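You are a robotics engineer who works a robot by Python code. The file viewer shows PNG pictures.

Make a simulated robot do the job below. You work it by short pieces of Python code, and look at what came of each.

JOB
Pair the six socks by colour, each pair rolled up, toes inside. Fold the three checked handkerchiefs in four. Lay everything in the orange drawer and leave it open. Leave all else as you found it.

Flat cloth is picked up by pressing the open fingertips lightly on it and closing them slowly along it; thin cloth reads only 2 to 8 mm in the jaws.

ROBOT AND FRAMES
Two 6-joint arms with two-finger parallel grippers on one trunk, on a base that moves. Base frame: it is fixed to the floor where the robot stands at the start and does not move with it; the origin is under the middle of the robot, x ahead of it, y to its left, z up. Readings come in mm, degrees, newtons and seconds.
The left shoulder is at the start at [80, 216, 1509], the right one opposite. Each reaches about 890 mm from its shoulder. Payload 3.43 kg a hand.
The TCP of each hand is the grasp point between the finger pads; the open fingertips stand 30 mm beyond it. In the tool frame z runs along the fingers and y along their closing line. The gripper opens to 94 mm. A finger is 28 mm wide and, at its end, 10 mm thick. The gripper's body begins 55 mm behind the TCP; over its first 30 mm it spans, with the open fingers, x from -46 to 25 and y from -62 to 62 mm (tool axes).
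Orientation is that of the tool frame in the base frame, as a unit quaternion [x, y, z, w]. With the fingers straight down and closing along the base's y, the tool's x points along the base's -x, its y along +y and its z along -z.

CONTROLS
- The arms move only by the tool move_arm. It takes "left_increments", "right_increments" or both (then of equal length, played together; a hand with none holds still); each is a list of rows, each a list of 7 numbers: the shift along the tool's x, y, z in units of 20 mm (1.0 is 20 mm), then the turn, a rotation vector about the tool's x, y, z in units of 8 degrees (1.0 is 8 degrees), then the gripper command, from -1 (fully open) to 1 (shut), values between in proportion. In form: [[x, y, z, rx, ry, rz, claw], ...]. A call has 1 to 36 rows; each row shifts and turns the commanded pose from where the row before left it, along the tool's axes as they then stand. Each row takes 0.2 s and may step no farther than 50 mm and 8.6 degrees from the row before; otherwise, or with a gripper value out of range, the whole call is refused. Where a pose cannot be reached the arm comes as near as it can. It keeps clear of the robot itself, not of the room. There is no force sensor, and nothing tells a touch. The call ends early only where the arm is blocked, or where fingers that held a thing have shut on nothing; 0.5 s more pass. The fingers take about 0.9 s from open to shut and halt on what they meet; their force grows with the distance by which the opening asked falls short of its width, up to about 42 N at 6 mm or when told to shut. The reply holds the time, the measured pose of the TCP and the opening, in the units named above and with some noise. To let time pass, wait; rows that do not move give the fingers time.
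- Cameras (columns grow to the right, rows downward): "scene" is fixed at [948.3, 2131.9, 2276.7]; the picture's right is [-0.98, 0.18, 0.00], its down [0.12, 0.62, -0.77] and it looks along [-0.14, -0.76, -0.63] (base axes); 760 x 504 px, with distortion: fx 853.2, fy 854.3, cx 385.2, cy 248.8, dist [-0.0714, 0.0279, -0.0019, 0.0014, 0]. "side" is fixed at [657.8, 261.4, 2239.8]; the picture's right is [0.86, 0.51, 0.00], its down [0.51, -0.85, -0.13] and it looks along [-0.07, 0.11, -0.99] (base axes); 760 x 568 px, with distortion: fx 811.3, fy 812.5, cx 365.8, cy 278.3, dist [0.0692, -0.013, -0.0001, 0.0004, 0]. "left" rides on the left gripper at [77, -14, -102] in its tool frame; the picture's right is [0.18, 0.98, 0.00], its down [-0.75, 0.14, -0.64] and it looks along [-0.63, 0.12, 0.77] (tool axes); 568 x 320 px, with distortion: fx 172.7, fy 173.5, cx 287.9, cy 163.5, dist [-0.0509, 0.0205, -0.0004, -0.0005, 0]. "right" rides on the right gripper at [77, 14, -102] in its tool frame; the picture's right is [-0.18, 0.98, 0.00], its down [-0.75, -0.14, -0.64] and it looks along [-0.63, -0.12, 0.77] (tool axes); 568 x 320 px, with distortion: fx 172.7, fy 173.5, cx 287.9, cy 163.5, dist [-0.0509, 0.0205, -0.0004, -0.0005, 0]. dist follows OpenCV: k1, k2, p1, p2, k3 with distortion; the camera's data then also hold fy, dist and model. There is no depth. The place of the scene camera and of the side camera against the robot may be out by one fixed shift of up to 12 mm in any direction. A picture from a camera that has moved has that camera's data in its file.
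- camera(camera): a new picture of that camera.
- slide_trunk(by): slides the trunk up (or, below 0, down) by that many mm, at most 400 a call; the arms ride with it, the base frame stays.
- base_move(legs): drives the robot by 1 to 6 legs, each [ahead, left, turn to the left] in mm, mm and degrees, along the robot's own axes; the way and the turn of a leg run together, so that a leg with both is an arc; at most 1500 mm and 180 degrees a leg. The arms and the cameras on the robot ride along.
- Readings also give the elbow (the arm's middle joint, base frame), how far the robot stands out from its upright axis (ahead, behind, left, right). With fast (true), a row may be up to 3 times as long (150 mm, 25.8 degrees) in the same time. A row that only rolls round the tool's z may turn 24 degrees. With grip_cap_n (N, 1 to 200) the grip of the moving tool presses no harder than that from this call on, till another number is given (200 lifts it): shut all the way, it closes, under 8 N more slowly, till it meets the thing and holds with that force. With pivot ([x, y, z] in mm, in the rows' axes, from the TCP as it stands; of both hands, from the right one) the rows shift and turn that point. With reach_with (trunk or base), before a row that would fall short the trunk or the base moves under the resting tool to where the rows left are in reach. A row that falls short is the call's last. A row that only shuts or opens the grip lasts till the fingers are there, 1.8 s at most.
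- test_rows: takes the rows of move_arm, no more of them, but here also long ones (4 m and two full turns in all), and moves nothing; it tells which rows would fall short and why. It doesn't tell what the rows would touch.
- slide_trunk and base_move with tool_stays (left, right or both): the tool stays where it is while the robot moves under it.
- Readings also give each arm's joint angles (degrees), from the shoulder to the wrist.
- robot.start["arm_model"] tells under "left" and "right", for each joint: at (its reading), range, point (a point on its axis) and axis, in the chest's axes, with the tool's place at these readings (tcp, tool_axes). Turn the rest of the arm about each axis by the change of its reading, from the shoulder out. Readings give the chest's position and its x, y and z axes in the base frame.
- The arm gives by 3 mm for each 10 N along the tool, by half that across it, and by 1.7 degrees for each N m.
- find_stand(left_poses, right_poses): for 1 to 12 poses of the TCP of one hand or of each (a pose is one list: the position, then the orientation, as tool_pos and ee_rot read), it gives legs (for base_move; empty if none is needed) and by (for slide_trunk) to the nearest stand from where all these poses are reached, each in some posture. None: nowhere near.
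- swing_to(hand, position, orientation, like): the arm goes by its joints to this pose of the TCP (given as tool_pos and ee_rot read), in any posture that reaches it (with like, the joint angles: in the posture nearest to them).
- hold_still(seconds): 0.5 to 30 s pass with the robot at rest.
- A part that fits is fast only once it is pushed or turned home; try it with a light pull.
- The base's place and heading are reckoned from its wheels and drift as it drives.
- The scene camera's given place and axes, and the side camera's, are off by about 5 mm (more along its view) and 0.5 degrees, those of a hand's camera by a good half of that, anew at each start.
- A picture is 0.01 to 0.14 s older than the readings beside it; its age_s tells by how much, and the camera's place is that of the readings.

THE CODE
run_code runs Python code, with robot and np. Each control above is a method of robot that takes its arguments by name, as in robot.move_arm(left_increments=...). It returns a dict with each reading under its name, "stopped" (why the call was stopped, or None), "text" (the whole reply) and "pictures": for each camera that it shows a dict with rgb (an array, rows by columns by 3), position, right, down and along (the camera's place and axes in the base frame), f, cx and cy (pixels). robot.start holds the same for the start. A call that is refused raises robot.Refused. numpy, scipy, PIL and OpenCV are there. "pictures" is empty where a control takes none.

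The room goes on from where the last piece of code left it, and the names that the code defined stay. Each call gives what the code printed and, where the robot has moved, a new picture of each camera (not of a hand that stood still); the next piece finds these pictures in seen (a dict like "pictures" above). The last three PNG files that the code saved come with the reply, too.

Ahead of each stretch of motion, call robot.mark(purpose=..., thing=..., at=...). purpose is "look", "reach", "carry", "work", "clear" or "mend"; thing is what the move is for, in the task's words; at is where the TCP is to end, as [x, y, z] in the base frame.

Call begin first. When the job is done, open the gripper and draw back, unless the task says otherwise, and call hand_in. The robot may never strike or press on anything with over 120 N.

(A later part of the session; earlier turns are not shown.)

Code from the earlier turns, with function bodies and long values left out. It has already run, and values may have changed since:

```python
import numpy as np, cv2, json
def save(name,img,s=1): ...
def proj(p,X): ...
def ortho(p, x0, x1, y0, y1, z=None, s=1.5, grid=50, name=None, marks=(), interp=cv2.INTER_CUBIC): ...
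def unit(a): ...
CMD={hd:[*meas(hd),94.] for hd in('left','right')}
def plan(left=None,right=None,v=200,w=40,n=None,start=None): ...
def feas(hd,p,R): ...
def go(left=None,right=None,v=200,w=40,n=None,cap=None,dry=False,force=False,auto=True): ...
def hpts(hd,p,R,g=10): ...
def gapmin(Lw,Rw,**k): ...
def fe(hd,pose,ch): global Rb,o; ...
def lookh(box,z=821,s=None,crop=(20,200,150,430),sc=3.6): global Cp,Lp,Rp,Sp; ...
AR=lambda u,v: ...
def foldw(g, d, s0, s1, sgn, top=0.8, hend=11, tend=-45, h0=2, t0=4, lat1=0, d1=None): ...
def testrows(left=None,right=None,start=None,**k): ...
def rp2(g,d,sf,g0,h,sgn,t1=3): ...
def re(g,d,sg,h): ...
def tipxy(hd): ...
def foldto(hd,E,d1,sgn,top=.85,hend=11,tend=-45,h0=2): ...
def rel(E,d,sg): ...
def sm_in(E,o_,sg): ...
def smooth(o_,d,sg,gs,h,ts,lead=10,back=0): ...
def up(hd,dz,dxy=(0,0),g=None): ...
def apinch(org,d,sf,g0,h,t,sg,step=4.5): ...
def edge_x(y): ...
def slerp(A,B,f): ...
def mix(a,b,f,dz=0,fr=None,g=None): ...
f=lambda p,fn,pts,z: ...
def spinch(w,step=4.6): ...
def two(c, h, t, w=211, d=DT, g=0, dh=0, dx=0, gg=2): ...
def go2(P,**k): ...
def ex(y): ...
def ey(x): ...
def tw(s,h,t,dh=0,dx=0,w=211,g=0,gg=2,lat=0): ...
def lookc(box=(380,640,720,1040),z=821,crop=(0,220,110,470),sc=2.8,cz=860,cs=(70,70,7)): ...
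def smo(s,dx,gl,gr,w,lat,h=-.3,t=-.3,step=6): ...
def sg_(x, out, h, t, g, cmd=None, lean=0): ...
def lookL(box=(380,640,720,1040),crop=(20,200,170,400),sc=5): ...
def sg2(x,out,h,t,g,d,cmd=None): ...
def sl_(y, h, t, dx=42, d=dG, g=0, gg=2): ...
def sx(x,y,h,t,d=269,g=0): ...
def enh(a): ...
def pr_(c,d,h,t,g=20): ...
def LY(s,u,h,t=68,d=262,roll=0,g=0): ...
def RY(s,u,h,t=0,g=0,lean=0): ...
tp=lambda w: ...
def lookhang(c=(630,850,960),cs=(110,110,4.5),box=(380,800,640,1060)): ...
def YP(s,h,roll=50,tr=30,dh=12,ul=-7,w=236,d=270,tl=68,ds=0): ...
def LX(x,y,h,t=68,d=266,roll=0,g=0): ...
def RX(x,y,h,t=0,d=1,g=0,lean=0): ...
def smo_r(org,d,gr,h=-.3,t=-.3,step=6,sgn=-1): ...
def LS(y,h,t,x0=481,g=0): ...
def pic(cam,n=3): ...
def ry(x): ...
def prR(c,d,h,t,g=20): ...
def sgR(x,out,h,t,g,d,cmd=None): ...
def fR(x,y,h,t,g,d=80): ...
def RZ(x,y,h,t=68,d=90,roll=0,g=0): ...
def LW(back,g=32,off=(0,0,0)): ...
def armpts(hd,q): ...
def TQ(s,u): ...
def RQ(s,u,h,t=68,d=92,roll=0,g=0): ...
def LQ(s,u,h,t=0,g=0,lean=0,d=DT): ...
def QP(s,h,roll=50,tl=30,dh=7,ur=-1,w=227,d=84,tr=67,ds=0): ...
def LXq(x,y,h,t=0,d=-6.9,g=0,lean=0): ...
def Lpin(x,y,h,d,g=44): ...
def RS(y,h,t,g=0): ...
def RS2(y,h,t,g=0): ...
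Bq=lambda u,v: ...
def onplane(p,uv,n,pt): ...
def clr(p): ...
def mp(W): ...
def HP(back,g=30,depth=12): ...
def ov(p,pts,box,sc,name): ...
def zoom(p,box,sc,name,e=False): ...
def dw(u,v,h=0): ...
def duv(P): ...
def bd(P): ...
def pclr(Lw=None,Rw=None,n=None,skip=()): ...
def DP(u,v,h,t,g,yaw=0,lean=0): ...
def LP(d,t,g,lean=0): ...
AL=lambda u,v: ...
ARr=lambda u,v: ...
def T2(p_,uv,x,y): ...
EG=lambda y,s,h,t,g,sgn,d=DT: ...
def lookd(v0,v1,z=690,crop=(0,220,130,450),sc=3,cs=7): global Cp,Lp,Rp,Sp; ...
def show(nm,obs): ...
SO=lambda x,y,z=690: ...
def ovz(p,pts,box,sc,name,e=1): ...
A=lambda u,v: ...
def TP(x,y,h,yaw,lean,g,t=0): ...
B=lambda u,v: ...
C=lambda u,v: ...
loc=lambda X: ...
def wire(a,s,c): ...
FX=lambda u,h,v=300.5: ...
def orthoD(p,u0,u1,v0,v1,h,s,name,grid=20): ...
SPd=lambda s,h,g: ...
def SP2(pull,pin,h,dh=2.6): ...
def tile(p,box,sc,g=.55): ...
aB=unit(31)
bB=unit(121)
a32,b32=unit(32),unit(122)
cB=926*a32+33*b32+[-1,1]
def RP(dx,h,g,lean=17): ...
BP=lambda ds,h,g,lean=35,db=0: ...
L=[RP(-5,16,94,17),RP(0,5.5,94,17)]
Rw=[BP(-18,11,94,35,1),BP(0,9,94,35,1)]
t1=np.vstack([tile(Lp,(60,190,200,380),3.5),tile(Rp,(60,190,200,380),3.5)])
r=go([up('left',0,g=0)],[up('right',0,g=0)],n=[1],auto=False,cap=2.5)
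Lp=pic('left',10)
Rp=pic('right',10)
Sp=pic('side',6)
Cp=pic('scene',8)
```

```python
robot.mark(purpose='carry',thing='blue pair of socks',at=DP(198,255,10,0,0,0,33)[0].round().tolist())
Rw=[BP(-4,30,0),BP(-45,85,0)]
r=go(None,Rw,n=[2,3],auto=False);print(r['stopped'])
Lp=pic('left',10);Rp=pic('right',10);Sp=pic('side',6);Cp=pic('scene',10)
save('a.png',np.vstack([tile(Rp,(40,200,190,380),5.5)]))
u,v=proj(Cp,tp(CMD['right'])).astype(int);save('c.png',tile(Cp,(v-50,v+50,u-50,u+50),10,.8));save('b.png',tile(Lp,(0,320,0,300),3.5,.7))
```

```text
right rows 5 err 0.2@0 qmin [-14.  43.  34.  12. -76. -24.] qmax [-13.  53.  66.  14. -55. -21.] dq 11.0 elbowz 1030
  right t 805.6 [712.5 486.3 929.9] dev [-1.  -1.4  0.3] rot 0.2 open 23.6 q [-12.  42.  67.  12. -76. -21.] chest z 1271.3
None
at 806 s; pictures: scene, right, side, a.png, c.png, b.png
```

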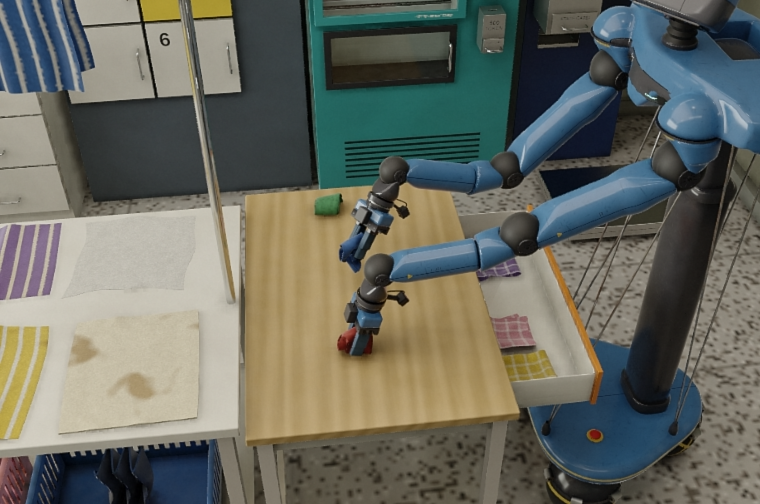

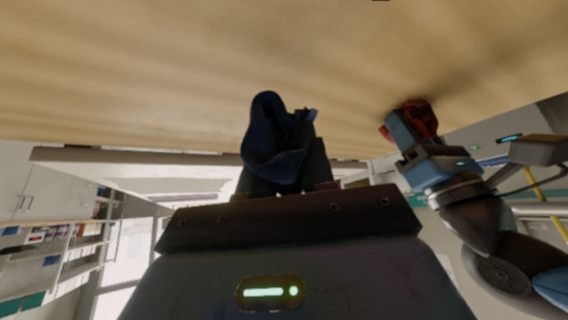

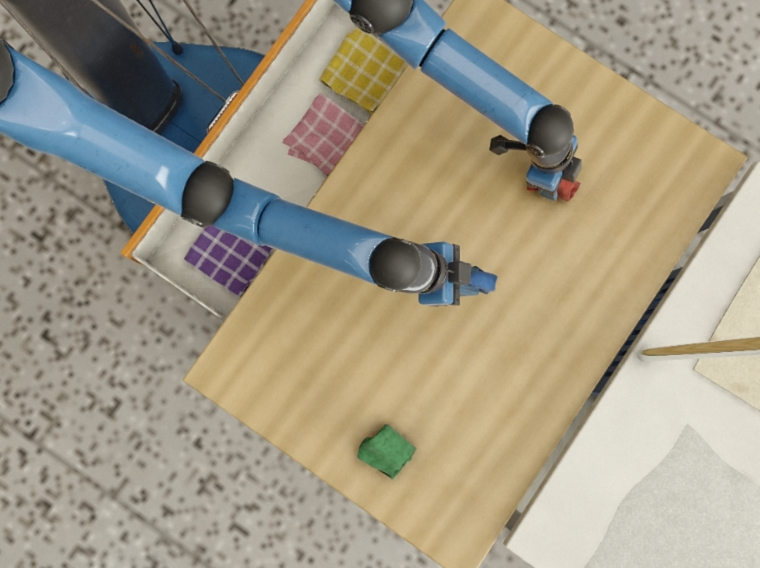

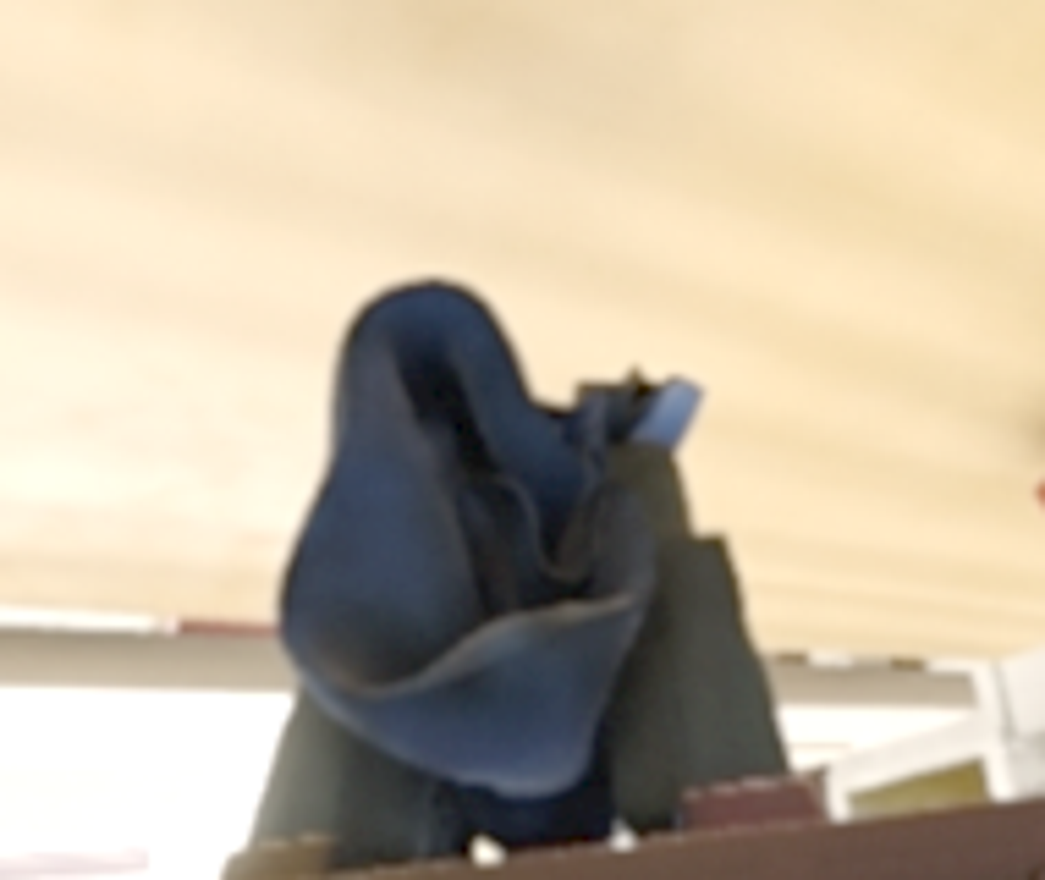

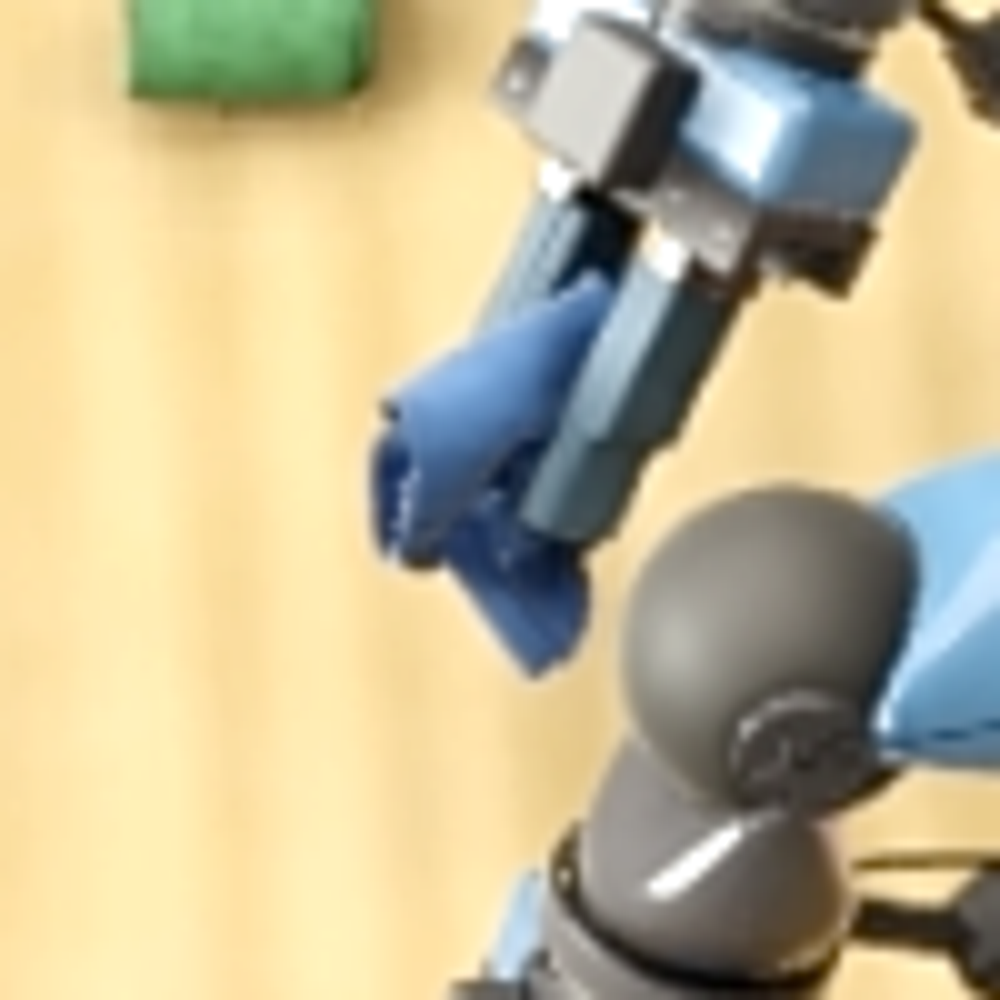

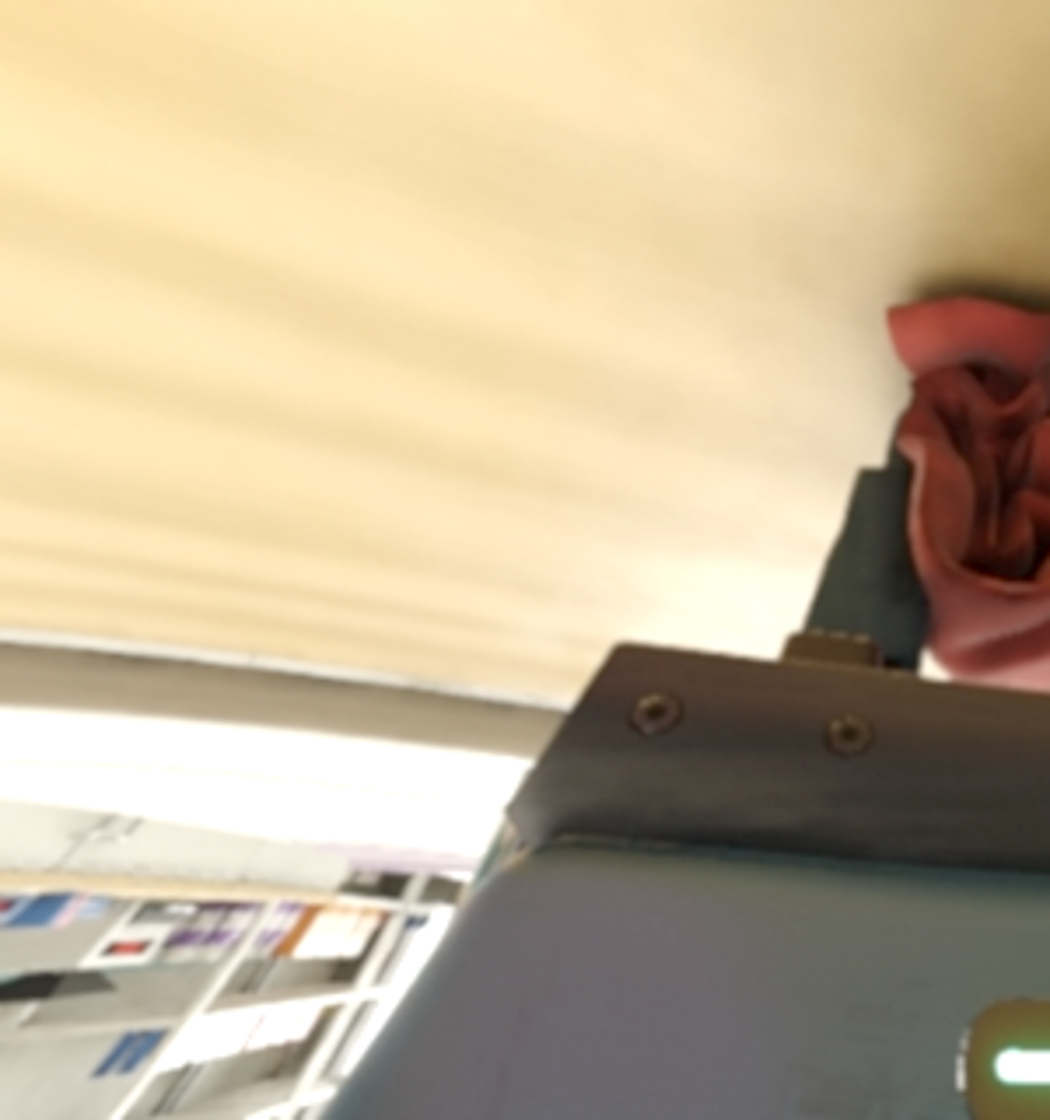

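```python
Rw=[TP(560,500,78,15,33,0),DP(185,276,198,0,0,3,33),DP(163,276,150,0,0,0,33),DP(170,276,85,-2,0,0,33),DP(186,272,42,-6,0,0,33),DP(195,262,25,-12,0,0,33),DP(197,251,16,-15,0,0,33)]
n=[4,5,2,2,2,2,2]
pclr(None,Rw,n);testrows(None,Rw,n=n);go(None,Rw,n=n,dry=True);print(gapmin([up('left',0)]*7,Rw,n=n))
paths,_=plan(None,Rw,n=n);print(np.round([duv(tp(q))[0] for q in paths['right']]).tolist())
```

```text
right {'front': (20, 15), 'rwall': (206, 19), 'lwall': (287, 17), 'top': (30, 19), 'apron': (47, 19), 'floor': (6, 19), 'handle': (61, 19)}
20 every row is in reach
right rows 20 err 0.3@17 qmin [ -46.  -12.   70.  -33. -102.  -16.] qmax [-14.  40. 134.  10. -78.  44.] dq 11.0 elbowz 907
[127. 131. 146. 153. 167. 187. 215. 245. 271. 288. 298. 302. 303. 306. 306. 304. 304. 306. 310. 313.]
[[522.0, 290.0, 218.0], [492.0, 289.0, 217.0], [450.0, 287.0, 216.0], [406.0, 286.0, 214.0], [366.0, 285.0, 212.0], [327.0, 283.0, 210.0], [285.0, 281.0, 209.0], [243.0, 279.0, 206.0], [208.0, 277.0, 203.0], [185.0, 276.0, 198.0], [170.0, 276.0, 179.0], [163.0, 276.0, 150.0], [165.0, 276.0, 117.0], [170.0, 276.0, 85.0], [178.0, 275.0, 60.0], [186.0, 272.0, 42.0], [192.0, 268.0, 32.0], [195.0, 262.0, 25.0], [196.0, 255.0, 19.0], [197.0, 251.0, 16.0]]
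at 806 s; pictures: scene, side
```

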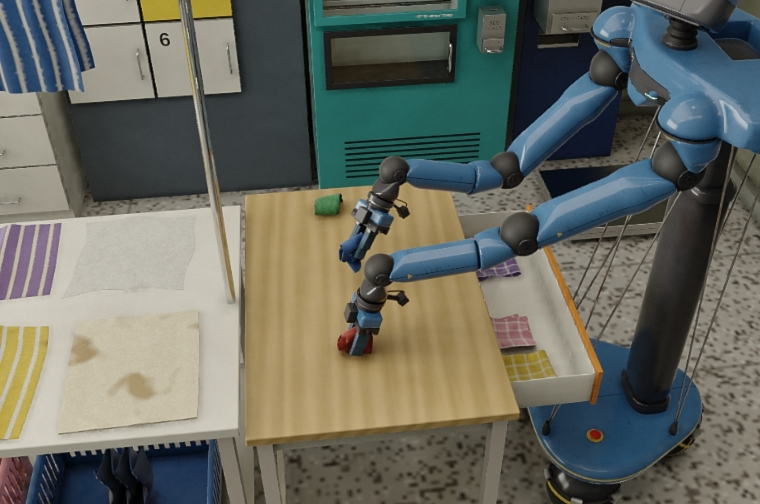

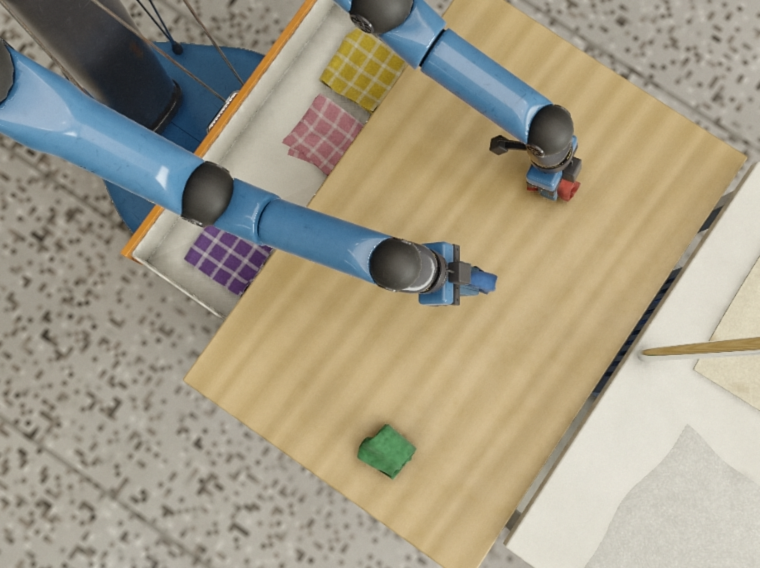

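```python
Rw[-1]=DP(197,251,14,-15,0,0,33)
r=go(None,Rw,n=n,auto=False);print(r['stopped'])
Rp=pic('right',10);Sp=pic('side',6);Cp=pic('scene',10)
save('a.png',tile(Rp,(30,200,170,400),5));orthoD(Sp,-30,240,120,480,15,3.2,'b.png');save('c.png',tile(Cp,(220,380,440,600),7,.8))
```

```text
right rows 20 err 0.3@17 qmin [ -46.  -12.   70.  -33. -102.  -16.] qmax [-14.  40. 134.  10. -78.  44.] dq 11.0 elbowz 907
  right t 810.2 [372.9 483.  724.9] dev [-0.8 -0.7  0.6] rot 0.1 open 23.2 q [-45.  -8. 101. -33. -80.  43.] chest z 1271.3
None
at 810 s; pictures: scene, right, side, a.png, b.png, c.png
```

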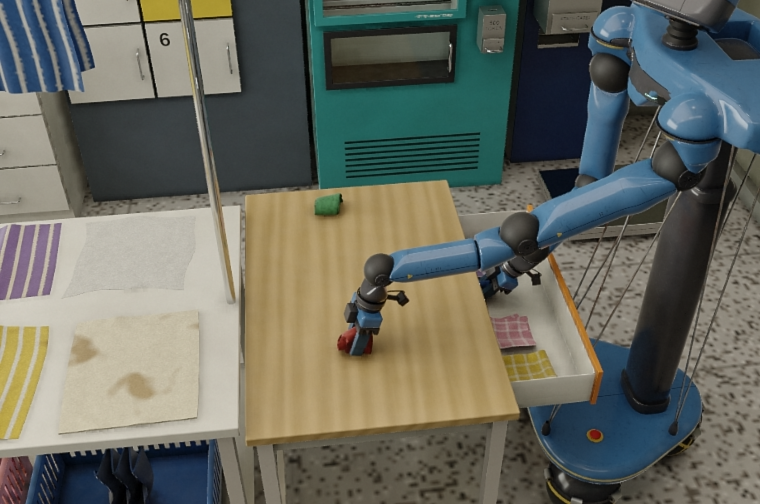

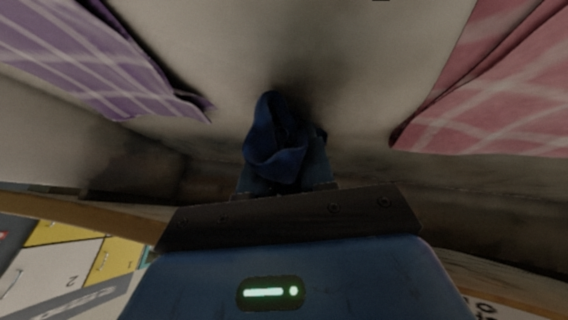

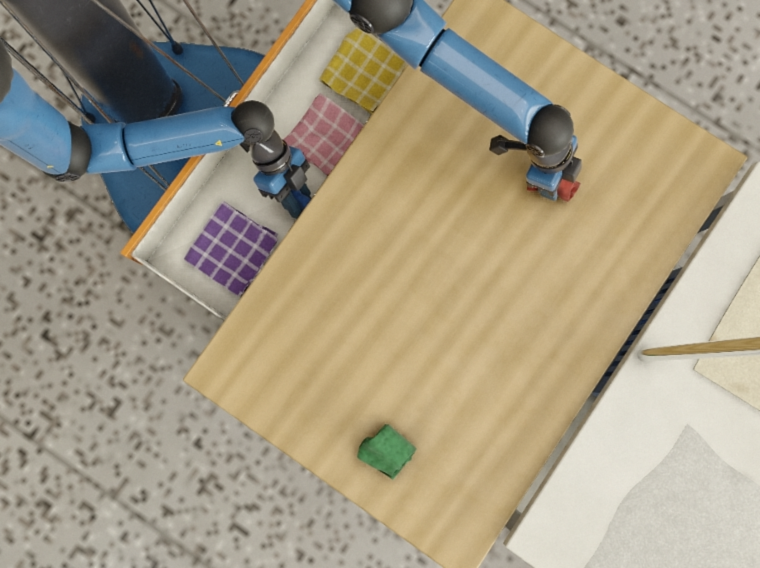

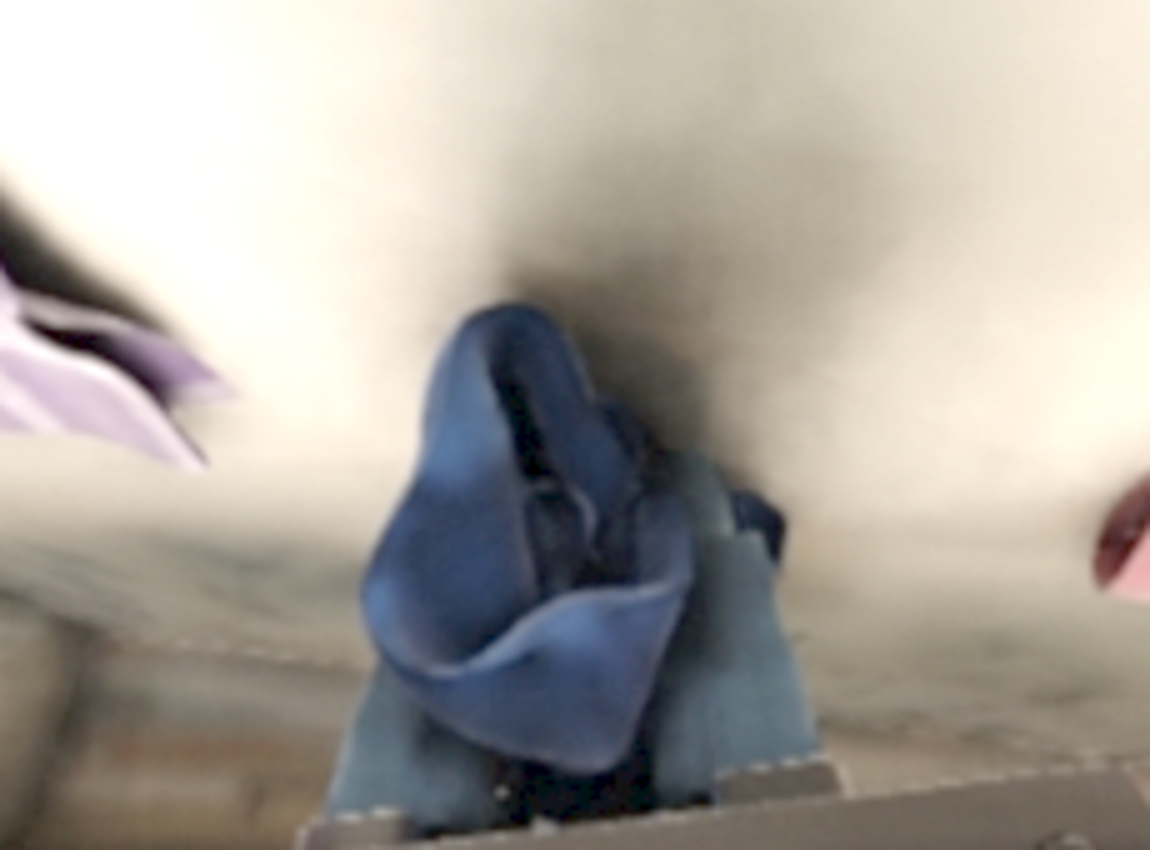

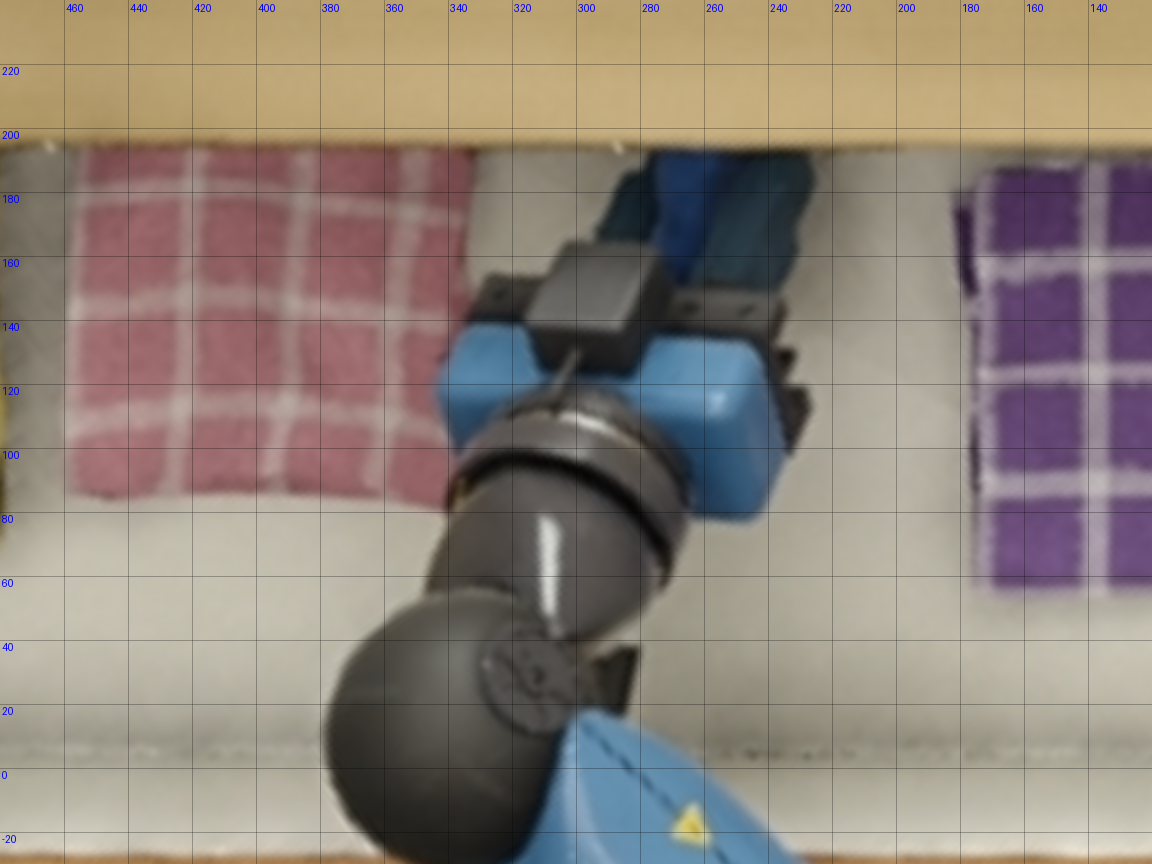

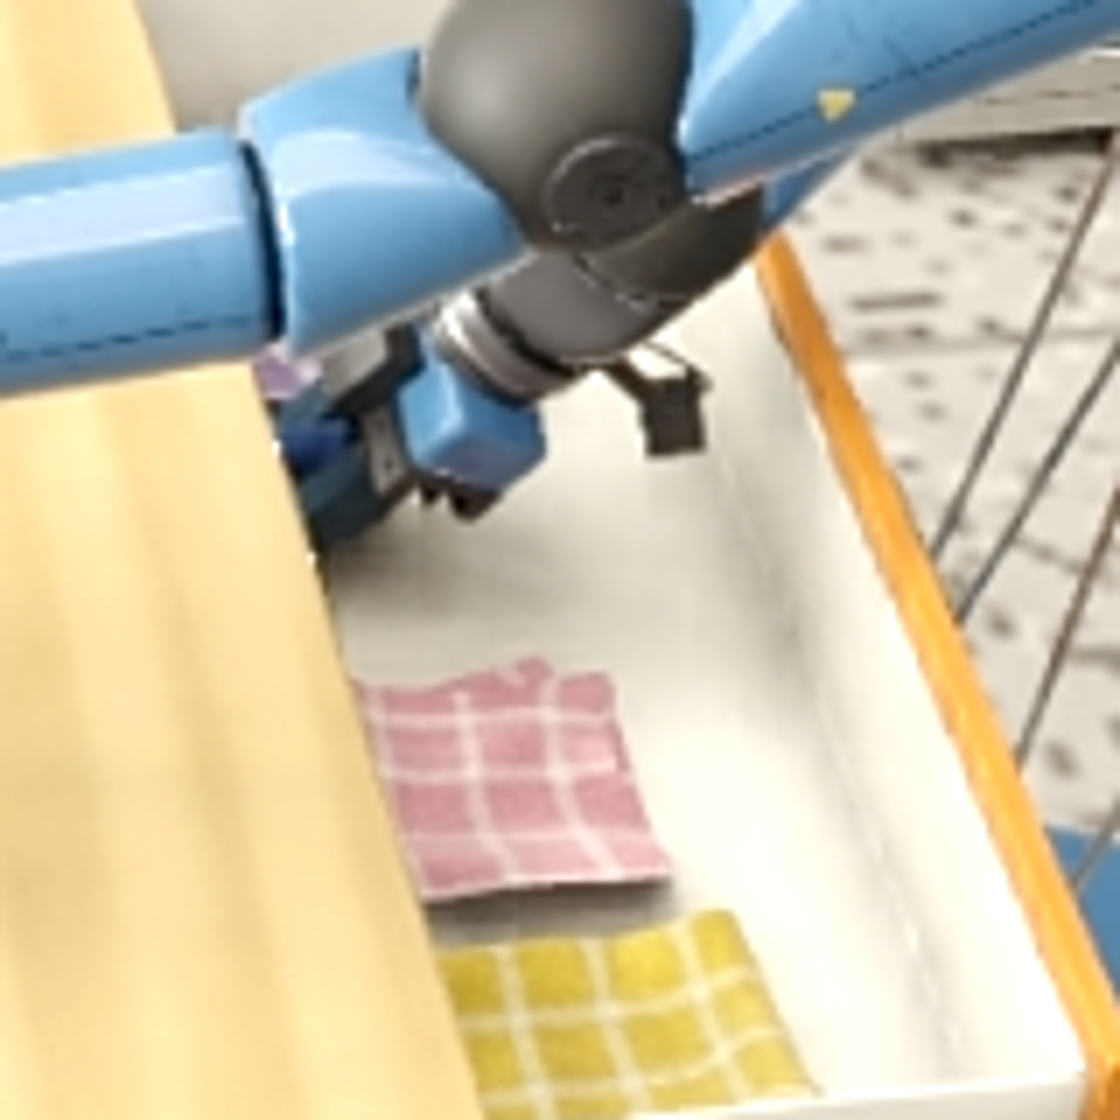

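```python
CMD['right'][2]=24
robot.mark(purpose='clear',thing='blue pair of socks',at=DP(193,255,30,-8,82,0,33)[0].round().tolist())
Rw=[DP(197,251,16,-15,42,0,33),DP(197,252,21,-13,62,0,33),DP(196,255,27,-8,80,0,33)]
pclr(None,Rw,[2,2,2])
r=go(None,Rw,n=[2,2,2],auto=False);print(r['stopped'])
Rp=pic('right',10);Sp=pic('side',6)
save('a.png',tile(Rp,(30,200,170,400),5));orthoD(Sp,-30,240,120,480,15,3.2,'b.png')
```

```text
right {'front': (26, 5), 'rwall': (202, 5), 'lwall': (287, 0), 'top': (30, 2), 'apron': (47, 2), 'floor': (0, 0), 'handle': (60, 0)}
right rows 6 err 0.3@4 qmin [-45. -10. 101. -33. -80.  42.] qmax [-42.  -7. 106. -28. -77.  43.] dq 2.0 elbowz 907
  right t 812.1 [371.6 484.  738.2] dev [-1.1 -0.7  0.3] rot 0.3 open 80.4 q [-42. -10. 107. -28. -77.  42.] chest z 1271.3
None
at 812 s; pictures: scene, right, side, a.png, b.png
```

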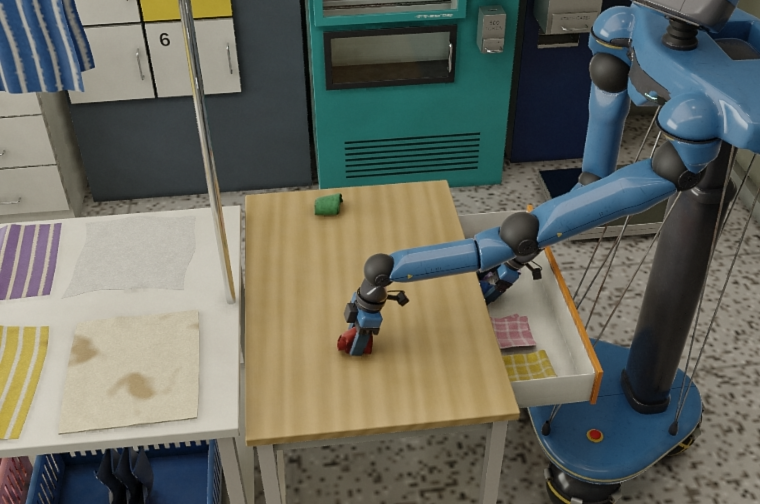

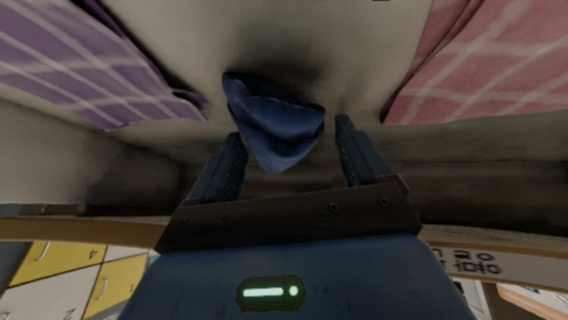

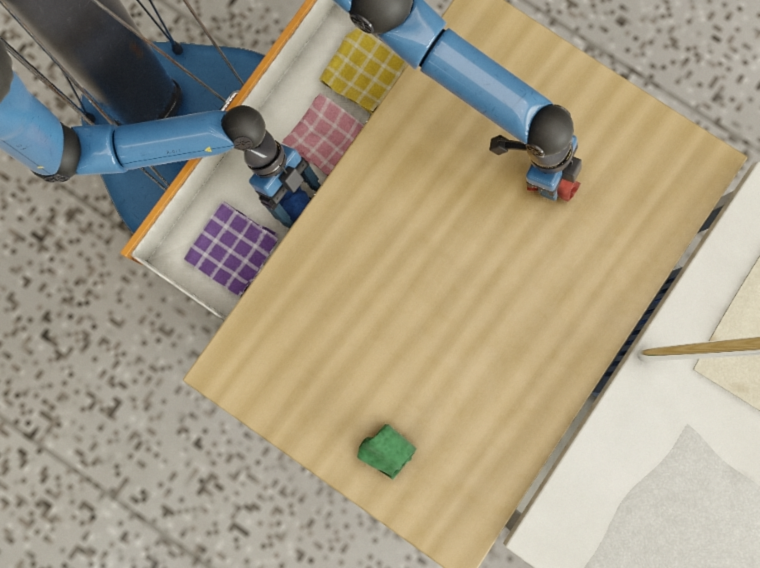

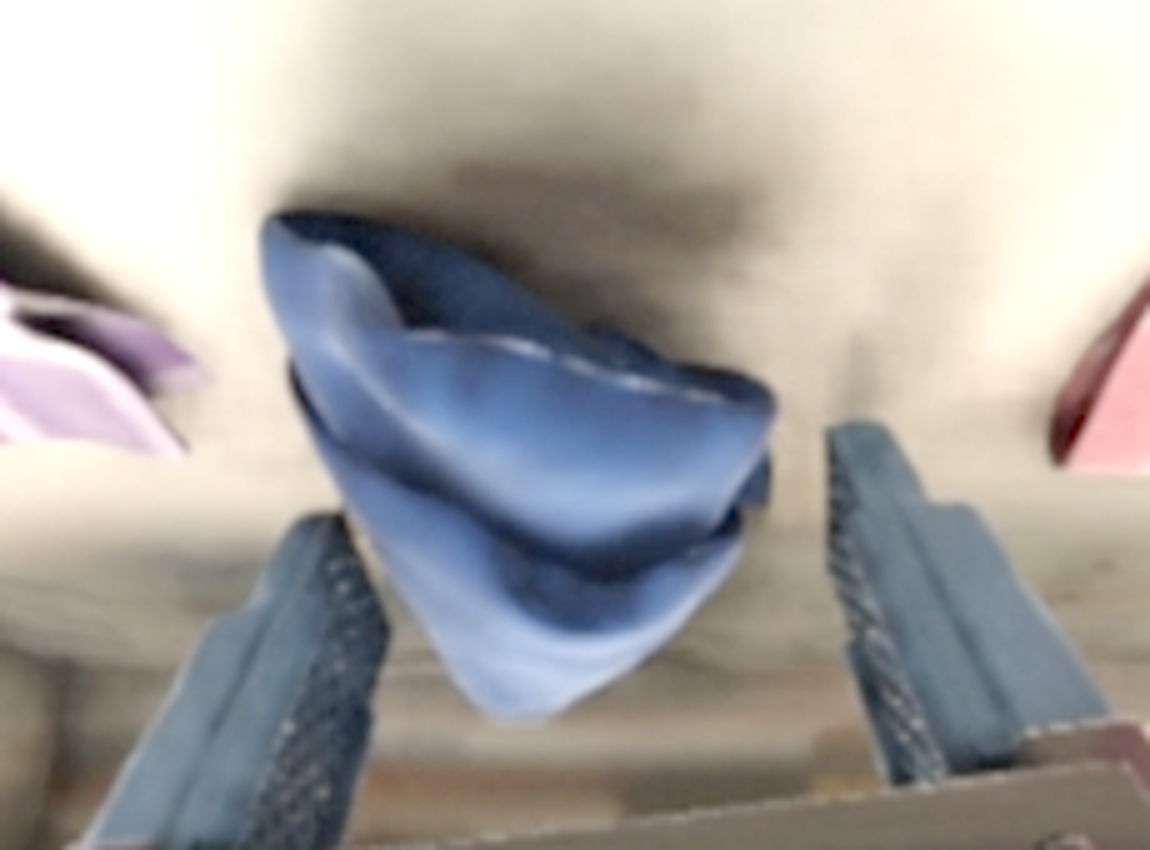

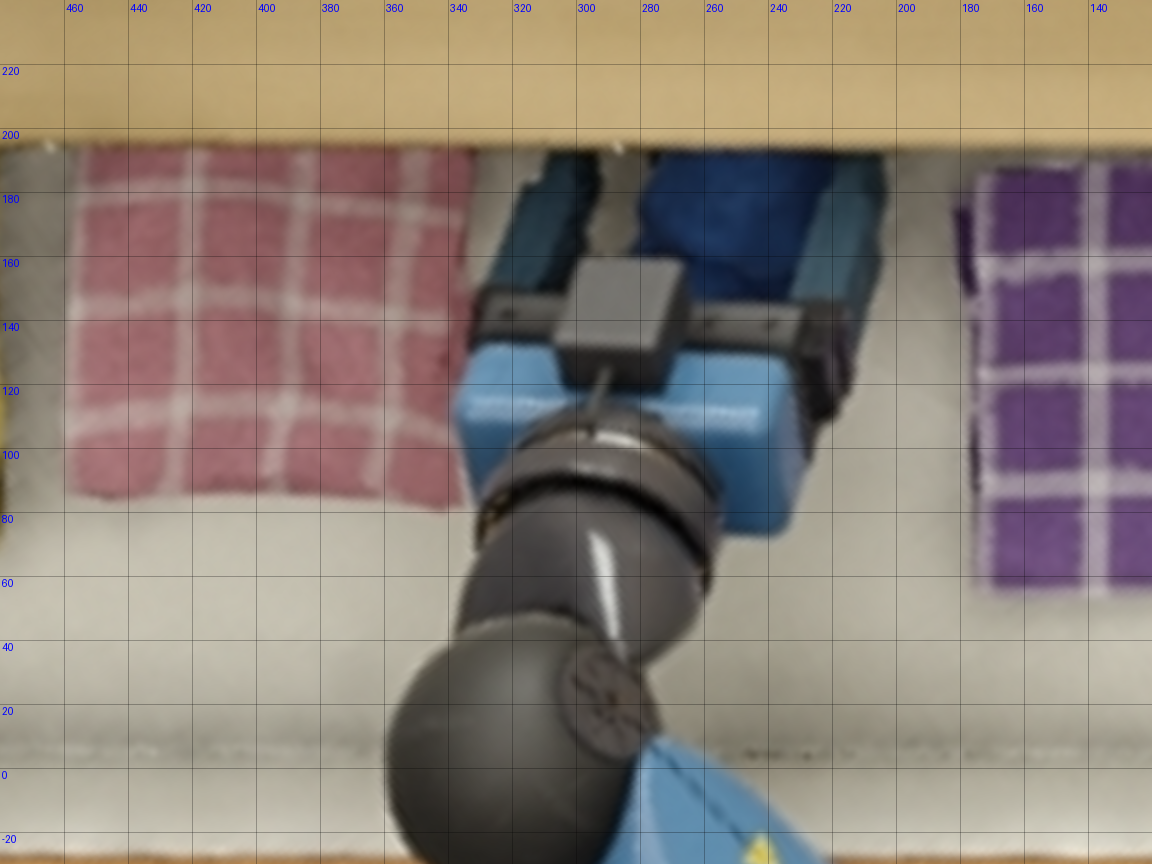

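```python
GP=lambda dx,h,g,lean=27:TP(761+dx,177.5-dx*.09,h,-6,lean,g)
for l in(23,25,27):print(l,feas('right',*GP(0,8,94,l)[:2]))
Rw=[DP(186,251,72,-5,88,0,32),DP(170,236,152,0,92,0,31),DP(225,175,200,0,94,-2,29),TP(600,200,62,-6,27,94),GP(-48,44,94),GP(-30,30,94)]
L=[up('left',0),RP(-4,26,0),TP(690,722,66,3,19,0),TP(500,650,72,0,23,0),DP(170,365,196,2,0,0,24),DP(95,335,150,4,0,0,21)]
n=[2,2,3,5,4,3]
pclr(L,Rw,n);testrows(L,Rw,n=n);go(L,Rw,n=n,dry=True);print(gapmin(L,Rw,n=n))
L2=[DP(66,318,85,6,0,0,14),DP(56,320,36,8,0,0,10),DP(54,332,17,10,0,0,9),DP(54,342,9.5,10,0,0,9)]
testrows(L+L2,Rw+[Rw[-1]]*4,n=n+[2,2,2,2]);pclr(L+L2,None,n+[2,2,2,2])
```

```text
23 ([10, 70, 2, 3, -48, -8], np.float64(3.7), 1184)
25 ([10, 60, 22, 3, -57, -8], np.float64(0.2), 1122)
27 ([10, 56, 30, 3, -59, -8], np.float64(0.0), 1098)
left {'front': (91, 21), 'rwall': (295, 21), 'lwall': (163, 8), 'top': (1, 0), 'apron': (87, 16), 'floor': (142, 0), 'handle': (144, 21)}
right {'front': (27, 0), 'rwall': (100, 11), 'lwall': (309, 0), 'top': (24, 21), 'apron': (39, 1), 'floor': (30, 0), 'handle': (77, 0)}
22 every row is in reach
left extra lean max 1.5 end 0.0
left rows 22 err 0.3@5 qmin [ -50.  -11.   24.  -20. -112.    6.] qmax [  0.  60. 137.  -2. -67.  40.] dq 15.0 elbowz 907
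right rows 22 err 0.1@21 qmin [ -42.  -12.   54.  -26. -104.   -7.] qmax [ 11.  46. 136.   4. -72.  41.] dq 10.0 elbowz 907
[306. 305. 306. 309. 312. 297. 271. 255. 255. 265. 274. 290. 304. 315. 317. 317. 326. 336. 349. 362. 375. 382.]
30 every row is in reach
left {'front': (9, 27), 'rwall': (247, 23), 'lwall': (163, 7), 'top': (1, 0), 'apron': (87, 14), 'floor': (5, 27), 'handle': (51, 27)}
at 812 s; pictures: scene, side
```

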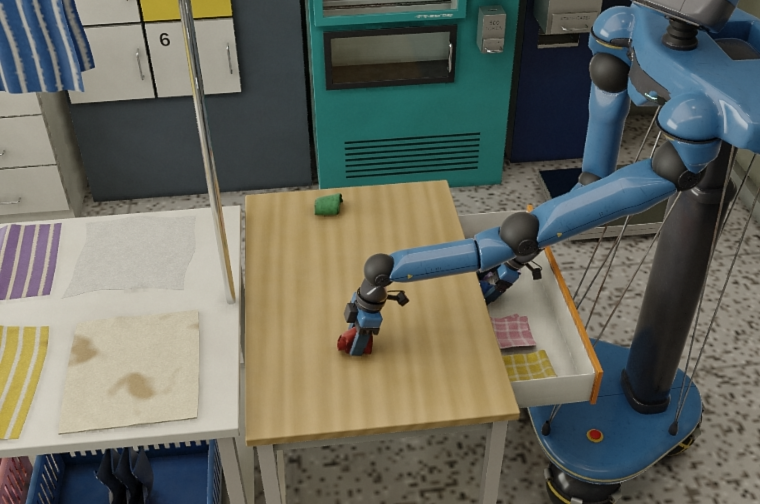

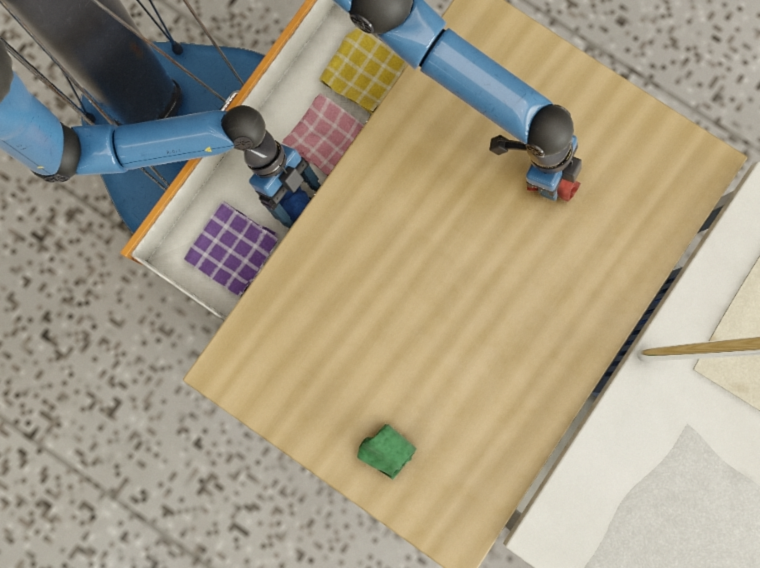

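```python
L[2]=TP(700,724,76,3,19,0);L[3]=TP(500,650,82,0,23,0);L[4]=DP(170,365,204,2,0,0,25)
robot.mark(purpose='carry',thing='red pair of socks',at=L2[-1][0].round().tolist())
r=go(L,Rw,n=n);print(r['stopped'])
Lp=pic('left',10);Rp=pic('right',10);Sp=pic('side',6);Cp=pic('scene',10)
save('a.png',np.vstack([tile(Lp,(0,200,170,420),4),tile(Rp,(60,200,170,420),4)]));orthoD(Sp,-30,240,120,480,15,3.2,'b.png');save('c.png',tile(Cp,(220,380,440,600),7,.8))
```

```text
left extra lean max 1.5 end 0.0
left rows 22 err 0.2@5 qmin [ -50.  -11.   24.  -20. -112.    6.] qmax [  0.  60. 138.  -2. -67.  40.] dq 15.0 elbowz 907
right rows 22 err 0.1@21 qmin [ -42.  -12.   54.  -26. -104.   -7.] qmax [ 11.  46. 136.   4. -72.  41.] dq 10.0 elbowz 907
  left t 817.4 [282.  565.5 864.1] dev [0.2 0.9 0.2] rot 0.2 open 26.8 q [ -50.  -11.  135.  -20. -112.   40.] chest z 1271.3
  right t 817.4 [717.1 180.6 876.8] dev [-0.4 -1.   0.1] rot 0.5 open 92.4 q [ 10.  46.  54.   4. -73.  -7.] chest z 1271.3
None
at 817 s; pictures: scene, right, left, side, a.png, b.png, c.png
```

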